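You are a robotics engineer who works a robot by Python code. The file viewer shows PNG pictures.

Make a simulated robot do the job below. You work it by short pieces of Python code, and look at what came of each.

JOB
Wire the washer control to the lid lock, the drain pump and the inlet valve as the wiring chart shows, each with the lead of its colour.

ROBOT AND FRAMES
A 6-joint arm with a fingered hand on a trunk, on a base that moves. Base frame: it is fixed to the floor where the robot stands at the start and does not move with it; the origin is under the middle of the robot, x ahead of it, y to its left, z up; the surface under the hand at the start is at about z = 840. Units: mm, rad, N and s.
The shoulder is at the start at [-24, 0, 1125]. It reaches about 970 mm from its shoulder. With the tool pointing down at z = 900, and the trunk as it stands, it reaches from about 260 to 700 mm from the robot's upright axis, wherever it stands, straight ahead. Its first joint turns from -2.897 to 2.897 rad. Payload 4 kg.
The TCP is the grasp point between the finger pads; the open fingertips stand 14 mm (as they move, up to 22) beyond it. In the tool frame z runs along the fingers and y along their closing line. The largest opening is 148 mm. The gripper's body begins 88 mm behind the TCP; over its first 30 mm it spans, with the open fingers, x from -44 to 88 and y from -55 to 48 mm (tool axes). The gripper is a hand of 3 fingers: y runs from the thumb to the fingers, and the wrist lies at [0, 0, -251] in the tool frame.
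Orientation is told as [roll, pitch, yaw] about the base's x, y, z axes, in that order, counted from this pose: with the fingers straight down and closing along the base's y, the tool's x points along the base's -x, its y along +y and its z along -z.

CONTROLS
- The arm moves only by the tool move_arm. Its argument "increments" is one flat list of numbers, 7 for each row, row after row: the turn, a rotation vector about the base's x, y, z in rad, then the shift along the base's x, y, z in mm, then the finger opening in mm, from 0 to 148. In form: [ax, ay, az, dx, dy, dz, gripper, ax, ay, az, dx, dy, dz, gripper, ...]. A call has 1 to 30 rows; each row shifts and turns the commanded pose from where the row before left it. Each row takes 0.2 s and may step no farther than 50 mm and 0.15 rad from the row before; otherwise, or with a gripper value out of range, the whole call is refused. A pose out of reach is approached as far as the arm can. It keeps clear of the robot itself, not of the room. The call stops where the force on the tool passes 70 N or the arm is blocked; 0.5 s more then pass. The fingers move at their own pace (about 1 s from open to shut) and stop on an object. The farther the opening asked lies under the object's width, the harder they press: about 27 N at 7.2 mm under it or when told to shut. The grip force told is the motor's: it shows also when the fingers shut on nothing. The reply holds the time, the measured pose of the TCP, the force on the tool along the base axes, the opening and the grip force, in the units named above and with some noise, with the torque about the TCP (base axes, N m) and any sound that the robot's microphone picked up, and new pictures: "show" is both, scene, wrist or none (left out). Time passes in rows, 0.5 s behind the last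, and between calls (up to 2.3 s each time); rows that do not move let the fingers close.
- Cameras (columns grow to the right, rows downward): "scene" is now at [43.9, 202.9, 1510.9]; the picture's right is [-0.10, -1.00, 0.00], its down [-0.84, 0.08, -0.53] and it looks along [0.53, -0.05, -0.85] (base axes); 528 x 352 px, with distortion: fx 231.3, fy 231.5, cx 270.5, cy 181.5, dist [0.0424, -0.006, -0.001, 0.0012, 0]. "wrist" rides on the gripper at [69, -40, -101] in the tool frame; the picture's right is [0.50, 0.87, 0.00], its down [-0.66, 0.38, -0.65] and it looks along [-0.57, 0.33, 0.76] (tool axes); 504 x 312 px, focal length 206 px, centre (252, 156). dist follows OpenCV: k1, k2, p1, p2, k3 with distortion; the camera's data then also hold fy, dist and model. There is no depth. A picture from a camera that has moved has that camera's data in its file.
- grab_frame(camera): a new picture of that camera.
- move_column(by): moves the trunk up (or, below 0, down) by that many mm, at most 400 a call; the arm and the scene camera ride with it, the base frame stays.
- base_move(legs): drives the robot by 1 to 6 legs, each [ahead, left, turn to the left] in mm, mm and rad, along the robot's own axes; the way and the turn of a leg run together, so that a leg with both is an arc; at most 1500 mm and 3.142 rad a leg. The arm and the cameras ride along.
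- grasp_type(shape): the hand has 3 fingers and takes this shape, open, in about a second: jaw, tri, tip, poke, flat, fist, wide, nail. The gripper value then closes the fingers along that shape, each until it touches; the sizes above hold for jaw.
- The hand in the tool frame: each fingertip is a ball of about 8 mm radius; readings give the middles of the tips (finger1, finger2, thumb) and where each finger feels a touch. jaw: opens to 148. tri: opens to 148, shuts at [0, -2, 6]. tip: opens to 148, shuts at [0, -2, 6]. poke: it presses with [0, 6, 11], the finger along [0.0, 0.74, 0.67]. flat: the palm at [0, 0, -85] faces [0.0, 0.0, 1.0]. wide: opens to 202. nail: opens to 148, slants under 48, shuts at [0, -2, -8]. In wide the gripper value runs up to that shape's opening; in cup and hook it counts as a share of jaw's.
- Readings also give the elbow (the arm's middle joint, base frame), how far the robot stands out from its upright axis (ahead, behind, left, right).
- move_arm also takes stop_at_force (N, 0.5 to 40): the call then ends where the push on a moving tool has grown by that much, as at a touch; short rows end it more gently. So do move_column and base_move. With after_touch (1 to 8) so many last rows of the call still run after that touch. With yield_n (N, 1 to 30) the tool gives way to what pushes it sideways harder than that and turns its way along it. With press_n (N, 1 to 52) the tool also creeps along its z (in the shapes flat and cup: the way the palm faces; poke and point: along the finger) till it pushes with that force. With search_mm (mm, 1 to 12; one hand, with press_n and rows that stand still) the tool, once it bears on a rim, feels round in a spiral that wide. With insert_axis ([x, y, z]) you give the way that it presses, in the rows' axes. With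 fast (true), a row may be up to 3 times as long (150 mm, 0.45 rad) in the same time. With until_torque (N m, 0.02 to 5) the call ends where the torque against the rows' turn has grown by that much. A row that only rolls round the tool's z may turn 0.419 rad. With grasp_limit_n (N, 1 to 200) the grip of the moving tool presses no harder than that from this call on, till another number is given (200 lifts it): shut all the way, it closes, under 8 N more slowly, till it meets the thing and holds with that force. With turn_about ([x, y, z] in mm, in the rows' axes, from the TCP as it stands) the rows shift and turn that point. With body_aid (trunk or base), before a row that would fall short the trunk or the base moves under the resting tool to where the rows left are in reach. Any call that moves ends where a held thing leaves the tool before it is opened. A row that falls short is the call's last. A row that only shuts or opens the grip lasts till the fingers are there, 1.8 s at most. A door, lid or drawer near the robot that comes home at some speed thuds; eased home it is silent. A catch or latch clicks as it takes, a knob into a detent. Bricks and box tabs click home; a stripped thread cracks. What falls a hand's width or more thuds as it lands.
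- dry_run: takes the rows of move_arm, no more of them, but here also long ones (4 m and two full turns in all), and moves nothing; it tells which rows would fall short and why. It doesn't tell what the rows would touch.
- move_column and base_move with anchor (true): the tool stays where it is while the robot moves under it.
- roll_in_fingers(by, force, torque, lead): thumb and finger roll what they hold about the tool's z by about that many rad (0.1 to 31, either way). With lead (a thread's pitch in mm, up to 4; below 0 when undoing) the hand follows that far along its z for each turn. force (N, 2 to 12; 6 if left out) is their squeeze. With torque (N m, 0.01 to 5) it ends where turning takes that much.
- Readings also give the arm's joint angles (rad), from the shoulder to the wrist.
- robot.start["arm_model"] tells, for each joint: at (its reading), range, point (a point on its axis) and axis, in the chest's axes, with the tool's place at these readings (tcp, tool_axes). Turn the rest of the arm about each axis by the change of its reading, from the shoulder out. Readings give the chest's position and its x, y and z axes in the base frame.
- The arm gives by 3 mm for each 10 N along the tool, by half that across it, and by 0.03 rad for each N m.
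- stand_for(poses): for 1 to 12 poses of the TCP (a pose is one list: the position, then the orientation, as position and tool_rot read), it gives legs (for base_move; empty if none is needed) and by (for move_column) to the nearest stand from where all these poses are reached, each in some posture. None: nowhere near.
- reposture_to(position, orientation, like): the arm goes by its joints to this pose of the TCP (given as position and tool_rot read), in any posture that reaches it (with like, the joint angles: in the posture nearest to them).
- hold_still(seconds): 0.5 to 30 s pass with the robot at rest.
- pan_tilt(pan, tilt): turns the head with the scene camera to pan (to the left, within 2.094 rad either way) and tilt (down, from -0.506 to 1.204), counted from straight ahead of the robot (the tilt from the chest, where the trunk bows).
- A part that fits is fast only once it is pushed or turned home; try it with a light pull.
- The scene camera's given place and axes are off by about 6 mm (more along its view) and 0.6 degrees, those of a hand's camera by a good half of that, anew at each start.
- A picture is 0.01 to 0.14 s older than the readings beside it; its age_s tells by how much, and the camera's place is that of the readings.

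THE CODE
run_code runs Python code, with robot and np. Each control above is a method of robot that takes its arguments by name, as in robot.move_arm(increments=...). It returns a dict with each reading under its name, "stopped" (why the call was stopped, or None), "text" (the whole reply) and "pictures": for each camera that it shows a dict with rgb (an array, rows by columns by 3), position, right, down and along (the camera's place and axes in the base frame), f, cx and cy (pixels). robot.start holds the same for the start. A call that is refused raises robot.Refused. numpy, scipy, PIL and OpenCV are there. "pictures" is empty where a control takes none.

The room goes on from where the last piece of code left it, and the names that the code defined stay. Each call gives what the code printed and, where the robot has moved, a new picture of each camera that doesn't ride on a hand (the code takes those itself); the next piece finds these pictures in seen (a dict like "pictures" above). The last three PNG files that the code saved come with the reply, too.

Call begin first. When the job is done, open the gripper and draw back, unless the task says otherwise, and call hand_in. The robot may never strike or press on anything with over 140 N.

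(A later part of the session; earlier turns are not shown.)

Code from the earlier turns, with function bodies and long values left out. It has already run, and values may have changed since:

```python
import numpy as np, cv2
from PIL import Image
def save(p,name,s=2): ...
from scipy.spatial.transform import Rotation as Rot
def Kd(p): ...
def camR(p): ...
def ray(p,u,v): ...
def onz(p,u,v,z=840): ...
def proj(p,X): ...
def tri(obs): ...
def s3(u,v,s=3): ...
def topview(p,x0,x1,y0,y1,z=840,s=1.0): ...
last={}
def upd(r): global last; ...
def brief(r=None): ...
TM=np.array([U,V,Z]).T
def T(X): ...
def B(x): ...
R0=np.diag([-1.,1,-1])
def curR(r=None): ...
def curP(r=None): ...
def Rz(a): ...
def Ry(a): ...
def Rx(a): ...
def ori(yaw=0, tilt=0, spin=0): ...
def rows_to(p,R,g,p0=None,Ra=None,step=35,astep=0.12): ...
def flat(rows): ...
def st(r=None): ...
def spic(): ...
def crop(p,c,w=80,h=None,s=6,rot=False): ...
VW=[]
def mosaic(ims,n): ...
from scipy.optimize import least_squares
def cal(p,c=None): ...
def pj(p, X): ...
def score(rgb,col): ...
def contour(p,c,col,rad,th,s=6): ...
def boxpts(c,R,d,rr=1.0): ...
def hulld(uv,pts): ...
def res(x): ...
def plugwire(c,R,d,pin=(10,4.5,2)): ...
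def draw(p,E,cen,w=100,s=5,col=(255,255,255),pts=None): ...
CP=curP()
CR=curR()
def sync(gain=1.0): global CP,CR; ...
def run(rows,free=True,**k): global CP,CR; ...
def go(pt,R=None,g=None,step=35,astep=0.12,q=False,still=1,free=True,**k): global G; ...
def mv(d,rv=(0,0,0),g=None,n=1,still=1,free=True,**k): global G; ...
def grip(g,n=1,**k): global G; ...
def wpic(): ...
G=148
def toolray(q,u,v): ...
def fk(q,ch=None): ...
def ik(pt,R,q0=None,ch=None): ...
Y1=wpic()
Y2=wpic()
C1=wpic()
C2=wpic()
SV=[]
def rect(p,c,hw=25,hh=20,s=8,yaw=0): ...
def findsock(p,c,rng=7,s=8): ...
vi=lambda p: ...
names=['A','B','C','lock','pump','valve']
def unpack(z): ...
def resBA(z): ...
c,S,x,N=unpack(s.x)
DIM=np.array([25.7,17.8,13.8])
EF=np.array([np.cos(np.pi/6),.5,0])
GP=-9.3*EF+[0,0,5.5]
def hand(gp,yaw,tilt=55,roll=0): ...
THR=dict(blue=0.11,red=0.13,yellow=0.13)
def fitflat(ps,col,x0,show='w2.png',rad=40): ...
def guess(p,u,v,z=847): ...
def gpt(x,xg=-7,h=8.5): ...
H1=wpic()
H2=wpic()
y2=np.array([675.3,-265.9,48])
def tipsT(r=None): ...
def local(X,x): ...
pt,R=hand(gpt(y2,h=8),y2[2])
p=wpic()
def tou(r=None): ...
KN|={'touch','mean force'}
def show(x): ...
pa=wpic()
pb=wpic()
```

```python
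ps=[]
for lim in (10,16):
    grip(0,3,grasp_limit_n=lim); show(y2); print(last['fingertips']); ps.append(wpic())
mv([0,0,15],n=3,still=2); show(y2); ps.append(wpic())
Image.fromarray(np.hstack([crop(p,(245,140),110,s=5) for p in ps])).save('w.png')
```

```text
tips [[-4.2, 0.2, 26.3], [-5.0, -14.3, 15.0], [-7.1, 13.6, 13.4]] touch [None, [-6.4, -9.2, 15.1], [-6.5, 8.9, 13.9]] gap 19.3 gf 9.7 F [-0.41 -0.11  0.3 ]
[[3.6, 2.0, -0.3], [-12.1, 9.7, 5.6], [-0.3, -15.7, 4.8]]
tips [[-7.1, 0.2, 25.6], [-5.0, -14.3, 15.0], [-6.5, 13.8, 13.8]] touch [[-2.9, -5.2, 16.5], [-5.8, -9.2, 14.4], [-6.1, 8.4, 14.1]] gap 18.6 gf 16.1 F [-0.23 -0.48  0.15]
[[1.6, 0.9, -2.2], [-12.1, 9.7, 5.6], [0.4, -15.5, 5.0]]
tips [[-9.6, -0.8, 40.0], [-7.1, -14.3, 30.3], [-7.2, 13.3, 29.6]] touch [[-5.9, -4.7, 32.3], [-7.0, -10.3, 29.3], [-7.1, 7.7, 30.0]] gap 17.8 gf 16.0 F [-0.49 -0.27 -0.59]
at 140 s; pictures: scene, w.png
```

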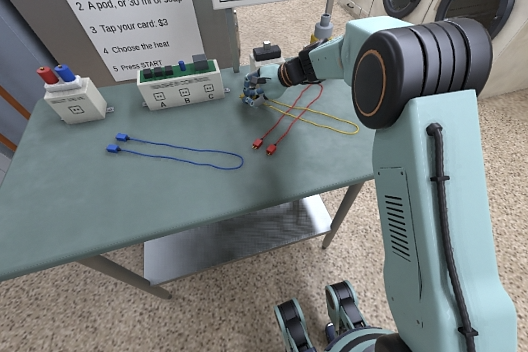

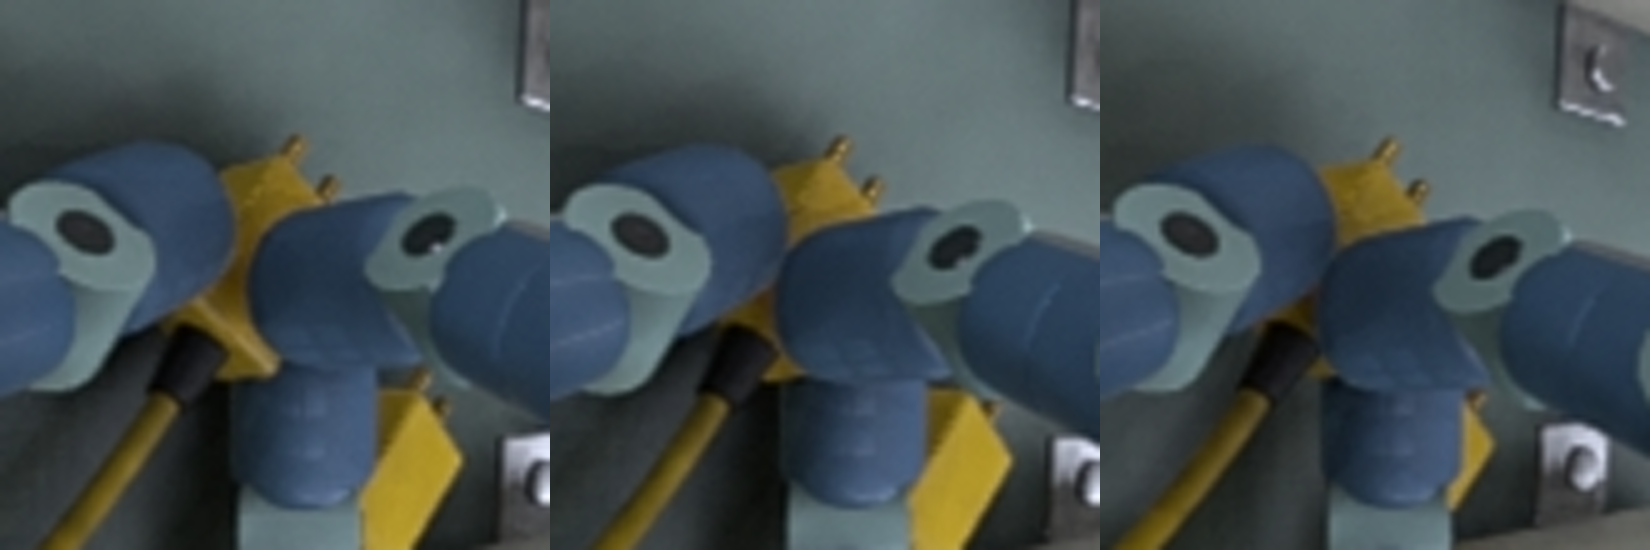

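```python
s_=spic(); 
def topT(p,u0=280,u1=800,v0=-720,v1=320,z=842,s=1.4):
    us=np.arange(u1,u0,-1/s); vs=np.arange(v1,v0,-1/s)
    Gd=np.stack(np.meshgrid(us,vs,indexing='ij'),-1).reshape(-1,2); X=np.c_[Gd,np.full(len(Gd),z)]@TM.T
    uv=proj(p,X); uv[((X-p['position'])@p['along'])<=20]=-99
    uv=uv.reshape(len(us),len(vs),2).astype(np.float32)
    im=cv2.remap(p['rgb'],uv[...,0],uv[...,1],cv2.INTER_CUBIC).copy()
    ov=im.copy()
    for u in range(int(np.ceil(u0/100))*100,u1+1,100):
        cv2.line(ov,(0,int((u1-u)*s)),(im.shape[1],int((u1-u)*s)),(255,255,255),1); cv2.putText(im,str(u),(2,int((u1-u)*s)+12),0,.45,(255,255,0))
    for v in range(int(np.ceil(v0/100))*100,v1+1,100):
        cv2.line(ov,(int((v1-v)*s),0),(int((v1-v)*s),im.shape[0]),(255,255,255),1); cv2.putText(im,str(v),(int((v1-v)*s)+2,im.shape[0]-4),0,.45,(255,255,0))
    return cv2.addWeighted(im,.7,ov,.3,0)
Image.fromarray(topT(s_)).save('t.png')
r2=fitflat([Y1],'red',[*guess(Y1,124,33),130],rad=28)
```

```text
red [ 449.53 -277.88  130.41] res 0.27
at 140 s; pictures: t.png, w2.png
```

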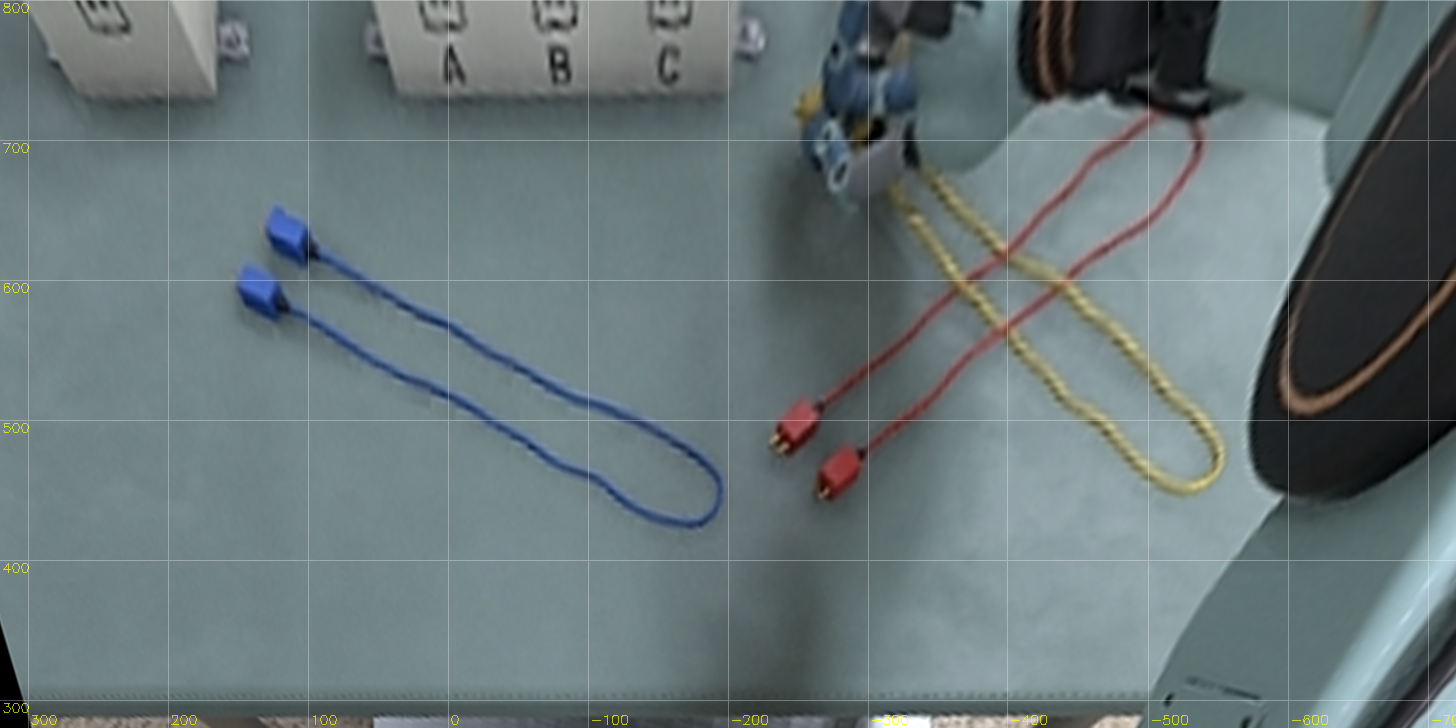

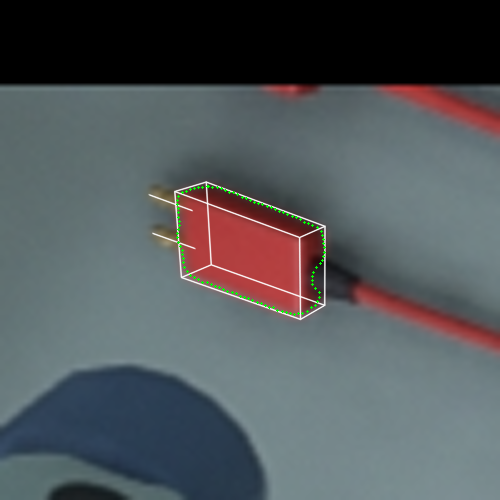

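```python
path=[([660,-275,905],55),([600,-245,915],75),([520,-245,915],95),([450,-275,905],110),([395,-315,880],120)]
q=None
for gp,yaw in path:
    pt,R=hand(gp,yaw); q,e,m=ik(pt,R,q); print(gp,yaw,q,e,m)
pt,R=hand(gpt([485,-250,130]),130); print(ik(pt,R,q))
```

```text
[660, -275, 905] 55 [ 0.19  0.55  0.    1.22  1.14  1.02 -0.67] 0.0 0.86
[600, -245, 915] 75 [ 0.19  0.55  0.    1.18  1.06  1.31 -0.81] 0.0 1.04
[520, -245, 915] 95 [ 0.21  0.53  0.    1.22  0.95  1.57 -1.03] 0.0 1.33
[450, -275, 905] 110 [ 0.24  0.5   0.    1.31  0.81  1.74 -1.26] 0.0 1.59
[395, -315, 880] 120 [ 0.3   0.49  0.    1.41  0.66  1.8  -1.48] 0.0 1.75
(array([ 0.12,  0.87,  0.  ,  0.76,  0.69,  2.  , -1.29]), 0.0, 1.81)
at 140 s; pictures: none, as the robot has not moved
```

```python
def carry(path,step=20,astep=0.08,tilt=55):
    rows=[];p0,Ra=CP,CR
    for gp,yaw,*tl in path:
        pt,R=hand(gp,yaw,tl[0] if tl else tilt); rows+=rows_to(B(pt),R,G,p0,Ra,step=step,astep=astep); p0,Ra=B(pt),R
    big=[];p0,Ra=CP,CR
    for gp,yaw,*tl in path:
        pt,R=hand(gp,yaw,tl[0] if tl else tilt); big+=rows_to(B(pt),R,G,p0,Ra,step=150,astep=.4); p0,Ra=B(pt),R
    d=robot.dry_run(increments=flat(big))
    if 'every row is in reach' not in d['text']: print(d['text']); raise RuntimeError('reach')
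    r=run(rows+[[0]*6+[G]]*2); st(); return r
carry(path); show([395,-315,120]); p=wpic(); save(p,'w.png',2); Image.fromarray(topT(spic())).save('t.png')
```

```text
t 144.8 P [ 393.83 -314.2   891.5 ] rpy [ 35.24  45.49 -15.05] F [ 0.44 -0.08  0.3 ] gap 17.4 gf 16.0  
tips [[-2.1, 0.4, 52.2], [0.7, -13.0, 42.2], [1.0, 15.2, 42.1]] touch [[2.6, 1.1, 43.8], [0.1, -8.4, 42.1], [1.3, 10.8, 41.8]] gap 17.4 gf 16.0 F [-0.03 -0.2  -0.52]
at 145 s; pictures: scene, w.png, t.png
```

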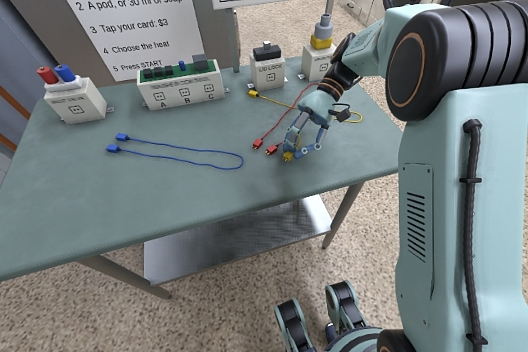

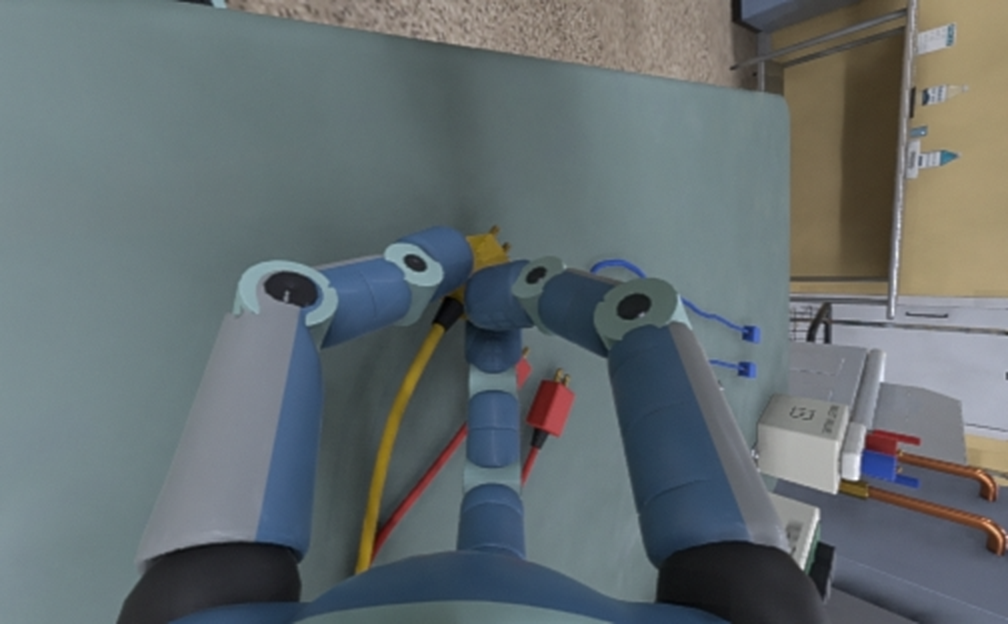

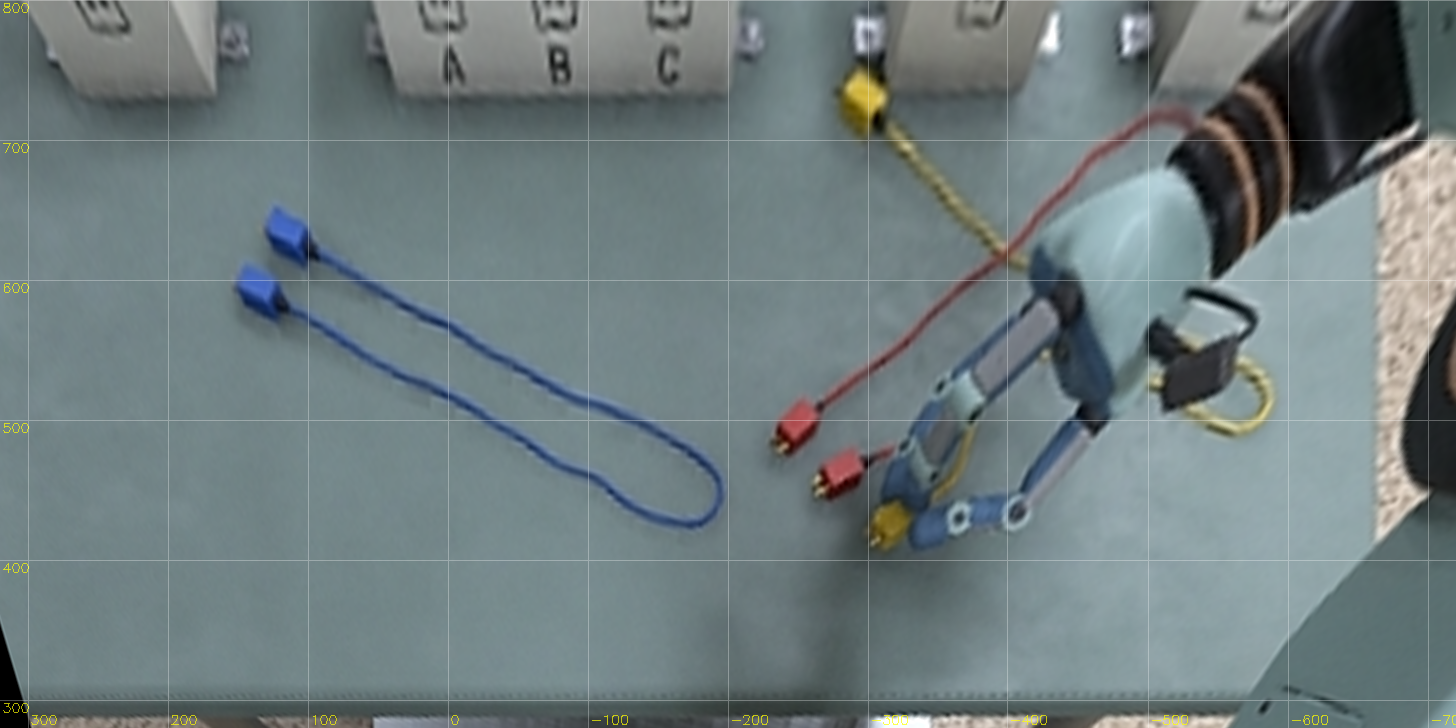

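```python
def setdown(gp,yaw):
    x=[gp[0],gp[1],yaw]
    pt,R=hand([gp[0],gp[1],857],yaw); go(pt,R,step=8,q=True); show(x); pa=wpic()
    mv([0,0,-12],n=8,still=0,stop_at_force=1.5,free=False); show(x); pb=wpic()
    mv([0,0,2.5],still=1,free=False)
    grip(34,2); pc=wpic()
    mv([0,0,40],n=4); 
    return pa,pb,pc
ps=setdown([395,-315],120)
Image.fromarray(np.hstack([crop(p,(245,140),110,s=5) for p in ps])).save('w.png')
pt,R=hand([430,-330,1060],100,25); go(pt,R,g=100)
Image.fromarray(topT(spic())).save('t.png'); p=wpic(); save(p,'w2.png',2)
```

```text
tips [[-2.2, -1.7, 28.1], [0.5, -15.2, 18.2], [0.9, 13.0, 18.0]] touch [[2.1, -1.1, 19.5], [0.2, -11.2, 17.3], [0.6, 7.9, 18.6]] gap 17.4 gf 15.9 F [ 0.5 -0.   0.8]
STOPPED stopped in row 6: the force on the tool changed by as much as was asked; the commanded pose now lies on the row's line, as far along as the tool got
tips [[-3.1, -2.1, 22.4], [0.3, -14.6, 12.6], [0.6, 13.5, 12.3]] touch [[1.1, -0.7, 14.1], [1.1, -10.9, 11.9], [-0.1, 8.5, 12.4]] gap 17.7 gf 16.0 F [-0.64 -0.01  1.1 ]
t 152.2 P [ 428.32 -323.58 1070.1 ] rpy [ 13.29  21.66 -47.31] F [0.48 0.14 0.3 ] gap 99.2 gf 0.1
at 152 s; pictures: scene, w.png, t.png, w2.png
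```

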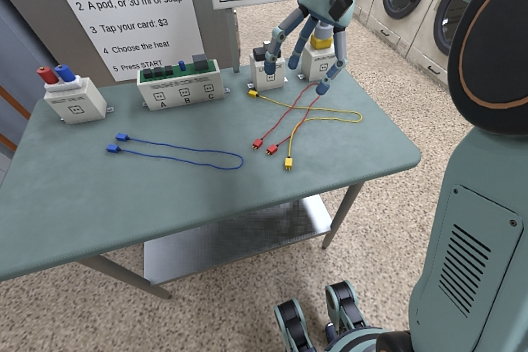

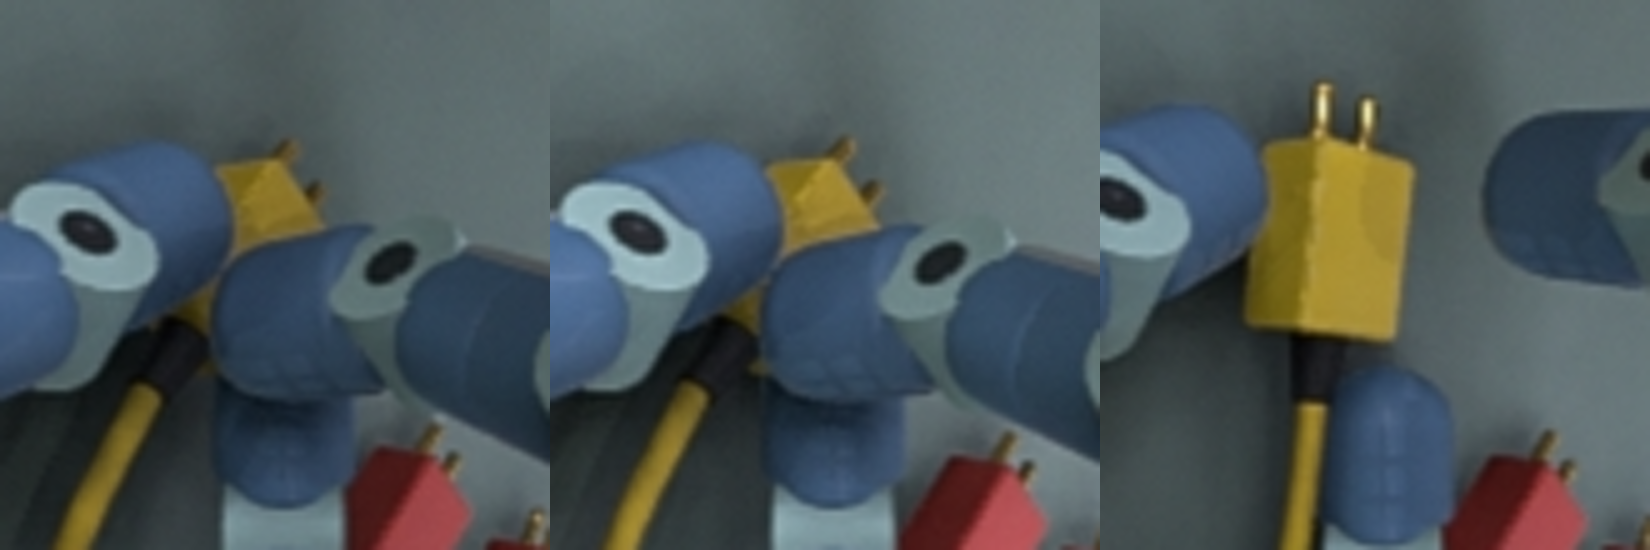

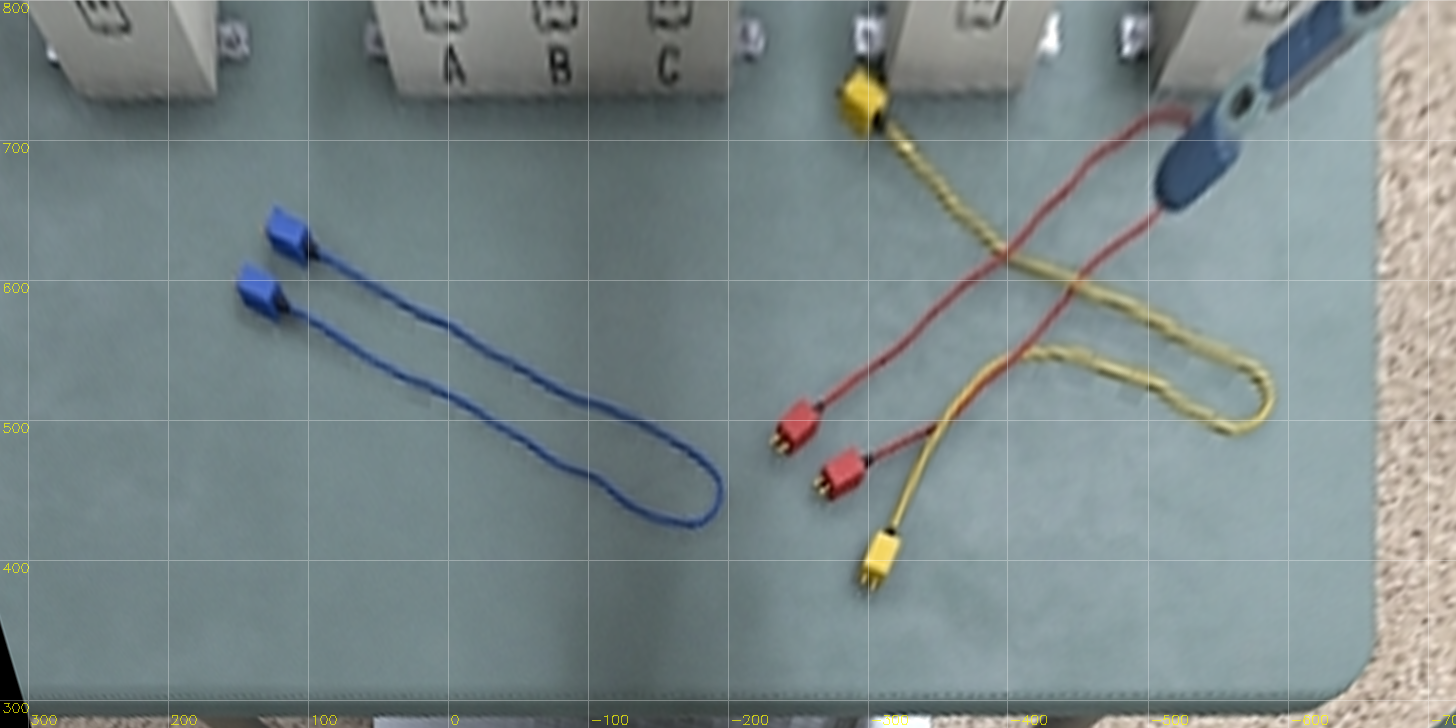

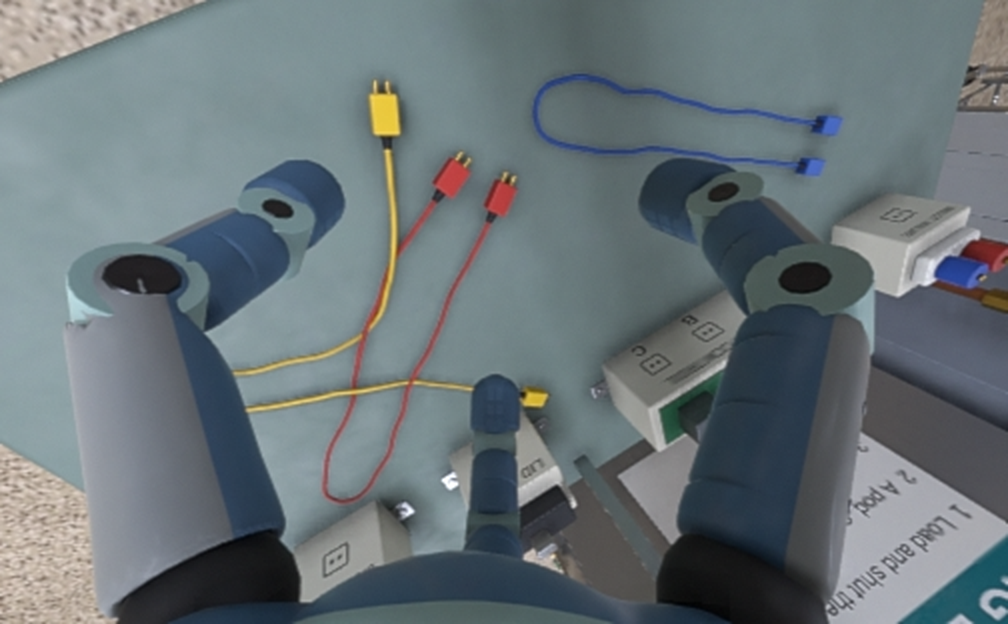

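```python
PV=p
r1=fitflat([PV],'red',[*guess(PV,250,99),128],rad=22)
def chest(bu,bv,tr):
    bow=0.1326+(0.227-0.1326)*(-tr/200); Rc=TM@Ry(np.degrees(bow)); return B([bu-57,bv+3,1130+tr]),Rc
def base(): return T([*last['robot x, y, heading'][:2],0])[:2]
print(base(),T(last['chest position']))
for bu,bv,tr in [(-42,-334,-200),(-42,-450,-200),(0,-450,-200),(-42,-450,-100),(-42,-450,0),(-42,-520,-100)]:
    ch=chest(bu,bv,tr); q=np.array([0.3,0.49,0,1.41,0.66,1.8,-1.48])
    out=[]
    for gp,yaw in [(gpt(r1),r1[2]),([560,-230,915],65),([650,-170,890],0),([706,-160,887],0)]:
        q,e,m=ik(*hand(gp,yaw),q,ch); out.append((q[[3,4,5,6]],e,m))
    print(bu,bv,tr,out)
```

```text
red [ 480.88 -248.29  133.82] res 0.25
[ -42.27 -333.86] [ -96.26 -332.86  929.9 ]
-42 -334 -200 [(array([ 0.67,  0.67,  2.07, -1.3 ]), 0.0, 1.81), (array([ 1.55,  1.16,  1.08, -0.88]), 0.0, 1.08), (array([ 1.61,  4.7 ,  0.3 , -3.52]), 0.0, 0.05), (array([ 1.36,  5.05,  0.31, -3.9 ]), 0.0, 0.3)]
-42 -450 -200 [(array([ 0.69,  0.73,  1.95, -1.16]), 0.0, 1.8), (array([ 1.57,  1.19,  0.87, -0.78]), 0.0, 0.87), (array([ 1.41,  1.76, -0.5 , -0.53]), 0.0, 0.04), (array([ 1.12,  2.01, -0.51, -0.81]), 0.0, 0.49)]
0 -450 -200 [(array([ 1.05,  0.69,  1.81, -1.28]), 0.0, 1.78), (array([ 1.74,  1.24,  0.85, -0.87]), 0.0, 0.85), (array([ 1.58,  4.77,  0.52, -3.5 ]), 0.0, 0.08), (array([ 1.33,  4.96,  0.51, -3.73]), 0.0, 0.51)]
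-42 -450 -100 [(array([ 0.74,  0.69,  1.82, -1.28]), 0.0, 1.73), (array([ 1.65,  1.38,  0.82, -1.07]), 0.0, 0.82), (array([ 1.47,  4.52,  0.46, -3.23]), 0.0, 0.23), (array([ 1.19,  4.81,  0.43, -3.56]), 0.0, 0.43)]
-42 -450 0 [(array([ 0.62,  0.69,  1.76, -1.34]), 0.0, 1.65), (array([ 1.64,  1.55,  0.8 , -1.32]), 0.0, 0.8), (array([ 1.45,  4.22,  0.49, -2.88]), 0.0, 0.4), (array([ 1.16,  4.5 ,  0.42, -3.21]), 0.0, 0.42)]
-42 -520 -100 [(array([ 0.65,  0.74,  1.79, -1.18]), 0.0, 1.69), (array([ 1.61,  1.41,  0.71, -1.02]), 0.0, 0.71), (array([ 1.29,  4.74,  0.54, -3.42]), 0.0, 0.19), (array([ 0.96,  5.01,  0.54, -3.75]), 0.0, 0.53)]
at 152 s; pictures: w2.png
```

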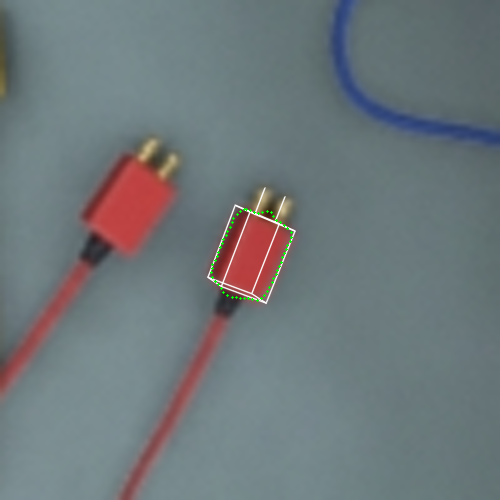

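```python
def basego(bu,bv,**k):
    b=base(); r=upd(robot.base_move(legs=[[bu-b[0],bv-b[1],0]],**k)); 
    sync(); print('base',base(),r['robot x, y, heading'][2],r['stopped']); return r
basego(-20,-450)
def survey(x,col,rad=35):
    ps=[]
    for h,tl,dx in [(60,30,0),(45,45,4)]:
        g_=gpt(x,h=h)+Rz(x[2])@[dx,0,0]
        go(*hand(g_,x[2],tl),g=90,q=True); ps.append(wpic())
    x=fitflat(ps,col,x,rad=rad); print(last['joint angles']); return x,ps
r1,ps=survey(r1,'red'); save(ps[-1],'w.png',2)
```

```text
base [ -15.95 -448.27] 0.65 None
red [ 482.25 -248.75  130.28] res 0.22
[-0.119, 0.648, 0.0, 0.984, 0.59, 1.777, -1.189]
at 157 s; pictures: scene, w2.png, w.png
```

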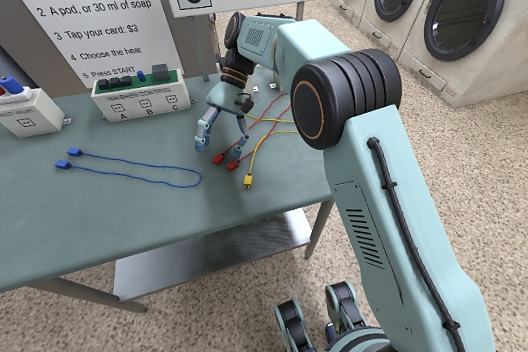

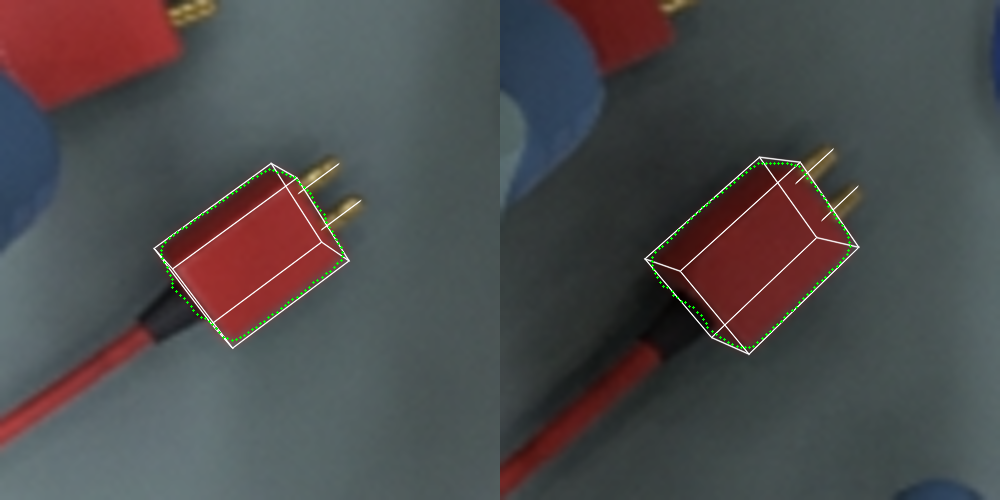

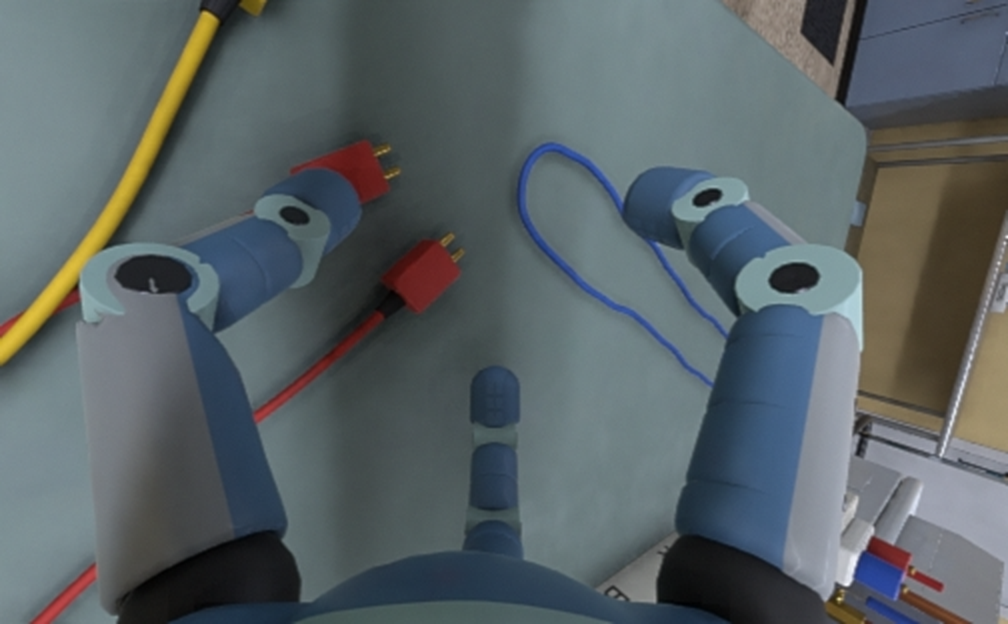

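```python
def pick(x,gap=31,pre=4,lim=12,xg=-7,tilt=55):
    go(*hand(gpt(x,xg,h=40),x[2],tilt),g=gap,q=True,grasp_limit_n=6); 
    go(*hand(gpt(x,xg,h=26),x[2],tilt),q=True)
    e=local(tipsT(),x); print('above',e.round(1).tolist())
    go(*hand(gpt(x,xg,h=15),x[2],tilt),step=4,q=True,stop_at_force=3); show(x); pa=wpic()
    if last['stopped']: raise RuntimeError('early touch')
    mv([0,0,-10],n=10,still=0,stop_at_force=pre,free=False); grip(gap,2); show(x)
    grip(0,2,grasp_limit_n=6); show(x); pb=wpic()
    grip(0,3,grasp_limit_n=lim); show(x)
    mv([0,0,20],n=4,still=2); show(x); pc=wpic(); print(last['fingertips'])
    Image.fromarray(np.hstack([crop(p,(245,140),110,s=5) for p in (pa,pb,pc)])).save('w.png')
    return pa,pb,pc
KN|={'stopped in row %d'%i for i in range(31)}
PK=pick(r1)
```

```text
above [[11.5, -0.3, 54.7], [-8.4, -21.6, 25.7], [-8.6, 19.3, 25.4]]
tips [[11.0, 1.0, 42.4], [-8.9, -20.3, 13.4], [-9.1, 20.6, 13.1]] touch [None, None, None] gap 29.2 gf 0.1 F [ 0.42 -0.44 -0.9 ]
STOPPED stopped in row 7: the force on the tool changed by as much as was asked; the commanded pose now lies on the row's line, as far along as the tool got
tips [[11.7, 1.8, 38.6], [-8.0, -19.7, 9.6], [-9.1, 21.6, 9.6]] touch [None, None, [-4.3, 19.9, 0.4]] gap 31.4 gf 0.1 F [ 0.09 -0.64  2.32]
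tips [[0.8, 0.4, 21.9], [-5.9, -15.3, 10.8], [-7.2, 16.0, 9.1]] touch [None, [-5.7, -9.2, 10.7], [-6.6, 9.8, 9.6]] gap 12.4 gf 6.0 F [0.03 0.1  0.94]
tips [[-1.6, -0.2, 22.5], [-4.8, -13.9, 11.5], [-6.7, 14.0, 10.1]] touch [[1.2, -3.5, 13.6], [-5.3, -7.9, 11.5], [-6.3, 9.5, 10.8]] gap 12.0 gf 8.7 F [-0.16  0.35  0.79]
tips [[-2.0, 1.3, 41.5], [-4.2, -13.0, 32.3], [-6.1, 15.0, 30.9]] touch [[1.5, -2.3, 34.2], [-4.3, -7.9, 32.1], [-6.0, 10.5, 32.4]] gap 11.9 gf 8.5 F [-0.19  0.1  -0.49]
[[2.2, 1.0, 3.2], [-12.6, 8.9, 6.7], [-0.5, -16.4, 5.9]]
at 166 s; pictures: scene, w.png
```

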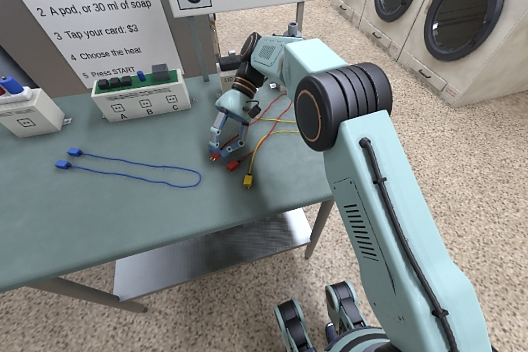

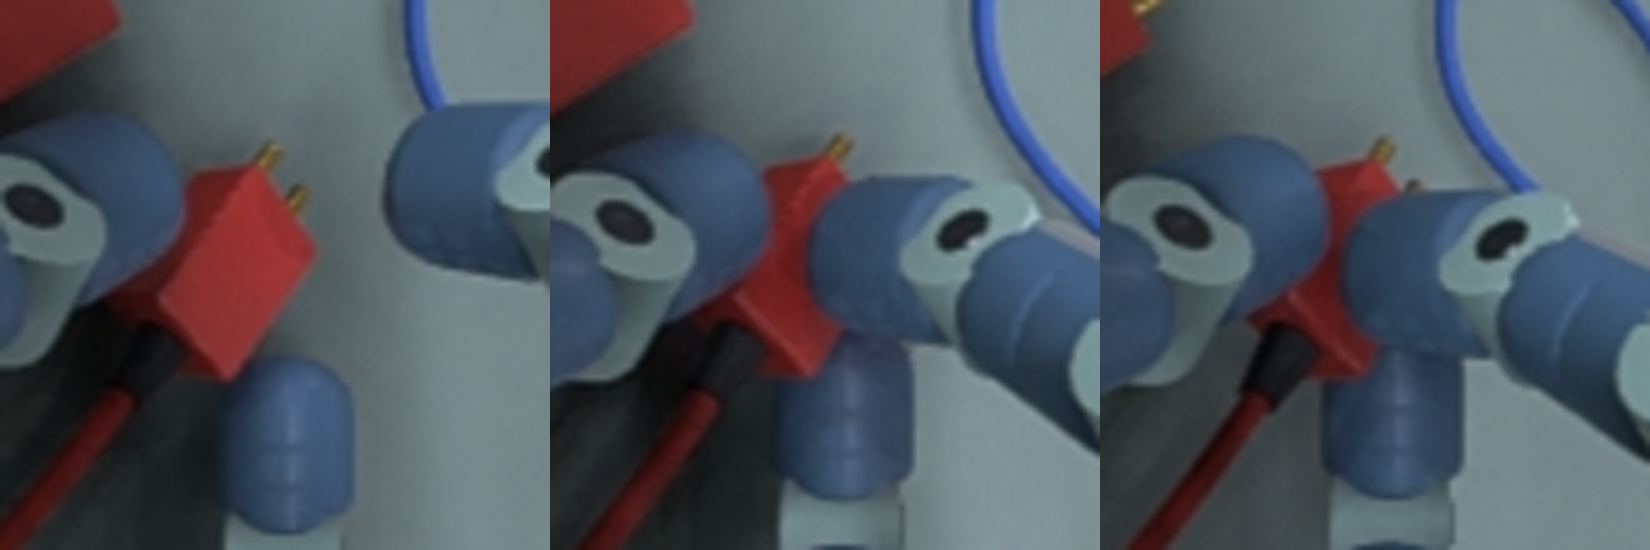

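```python
allp=SV+VW+[Y1,Y2,C1,C2,H1,H2,PV]+list(PK)
CAMP=np.mean([p['R'].T@(p['position']-p['tcp']) for p in allp],0); CAMR=Rot.from_matrix([p['R'].T@camR(p) for p in allp]).mean().as_matrix()
print(CAMP,CAMR.T)
def campose(P,R,p):
    q=dict(p); q['position']=P+R@CAMP; q['right'],q['down'],q['along']=(R@CAMR).T; return cal(q)
def hview(p):
    pt,R=hand([0,0,0],0); return campose(B(pt),R,p)
def Rp(a): return Rz(a[0])@Ry(a[1])@Rx(a[2])   # yaw, pitch(nose down +), roll
def fingermask(p,col):
    f=p['rgb'].astype(float)+4; S=f.sum(2); bg=(f[...,2]-f[...,1])/S; br=(f[...,2]-f[...,0])/S
    m=(br>0.09)&(bg>0.035)
    if col=='blue': m&=(bg<0.16)
    return m
def bigview(p,E,cen=(245,138),w=90,s=11,pts=None):
    c=np.array(cen); im=crop(p,c,w,s=s).astype(float); im=(255*(im/255)**0.7).astype(np.uint8)
    f=lambda uv:tuple(np.round(((uv-c+w//2+.5)*s-.5)*16).astype(int))
    for a,b in E: cv2.line(im,f(pj(p,a)[0]),f(pj(p,b)[0]),(255,255,255),1,cv2.LINE_AA,4)
    if pts is not None:
        for uv in pts: cv2.circle(im,f(np.array(uv)),32,(0,255,0),-1,8,4)
    return im
def avgpic(n=3):
    ps=[wpic() for _ in range(n)]; p=ps[-1]; p['rgb']=np.mean([q['rgb'] for q in ps],0).round().astype(np.uint8); return p
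def wire(x,pin=(9,4)):
    c,R=np.array(x[:3]),Rp(x[3:]); E=plugwire(c,R,DIM,pin); E.append((c+R@[-DIM[0]/2,0,0],c+R@[-DIM[0]/2-11,0,0])); return E
q=hview(PK[2]); 
Image.fromarray(np.hstack([bigview(q,[],w=80,s=10),bigview(q,wire([7,0,-1.5,0,0,0]),w=80,s=10)])).save('w.png')
q=hview(PK[0]); pt,R=hand(gpt(r1,h=15),r1[2]); 
Image.fromarray(np.hstack([bigview(q,wire([7,0,-8,0,0,0]),w=80,s=10),bigview(hview(PK[1]),wire([7,0,-1.5,0,0,0]),w=80,s=10)])).save('w2.png')
```

```text
[  69.45  -39.64 -100.15] [[ 0.5   0.87 -0.  ]
 [-0.66  0.38 -0.65]
 [-0.57  0.33  0.76]]
at 166 s; pictures: w.png, w2.png
```

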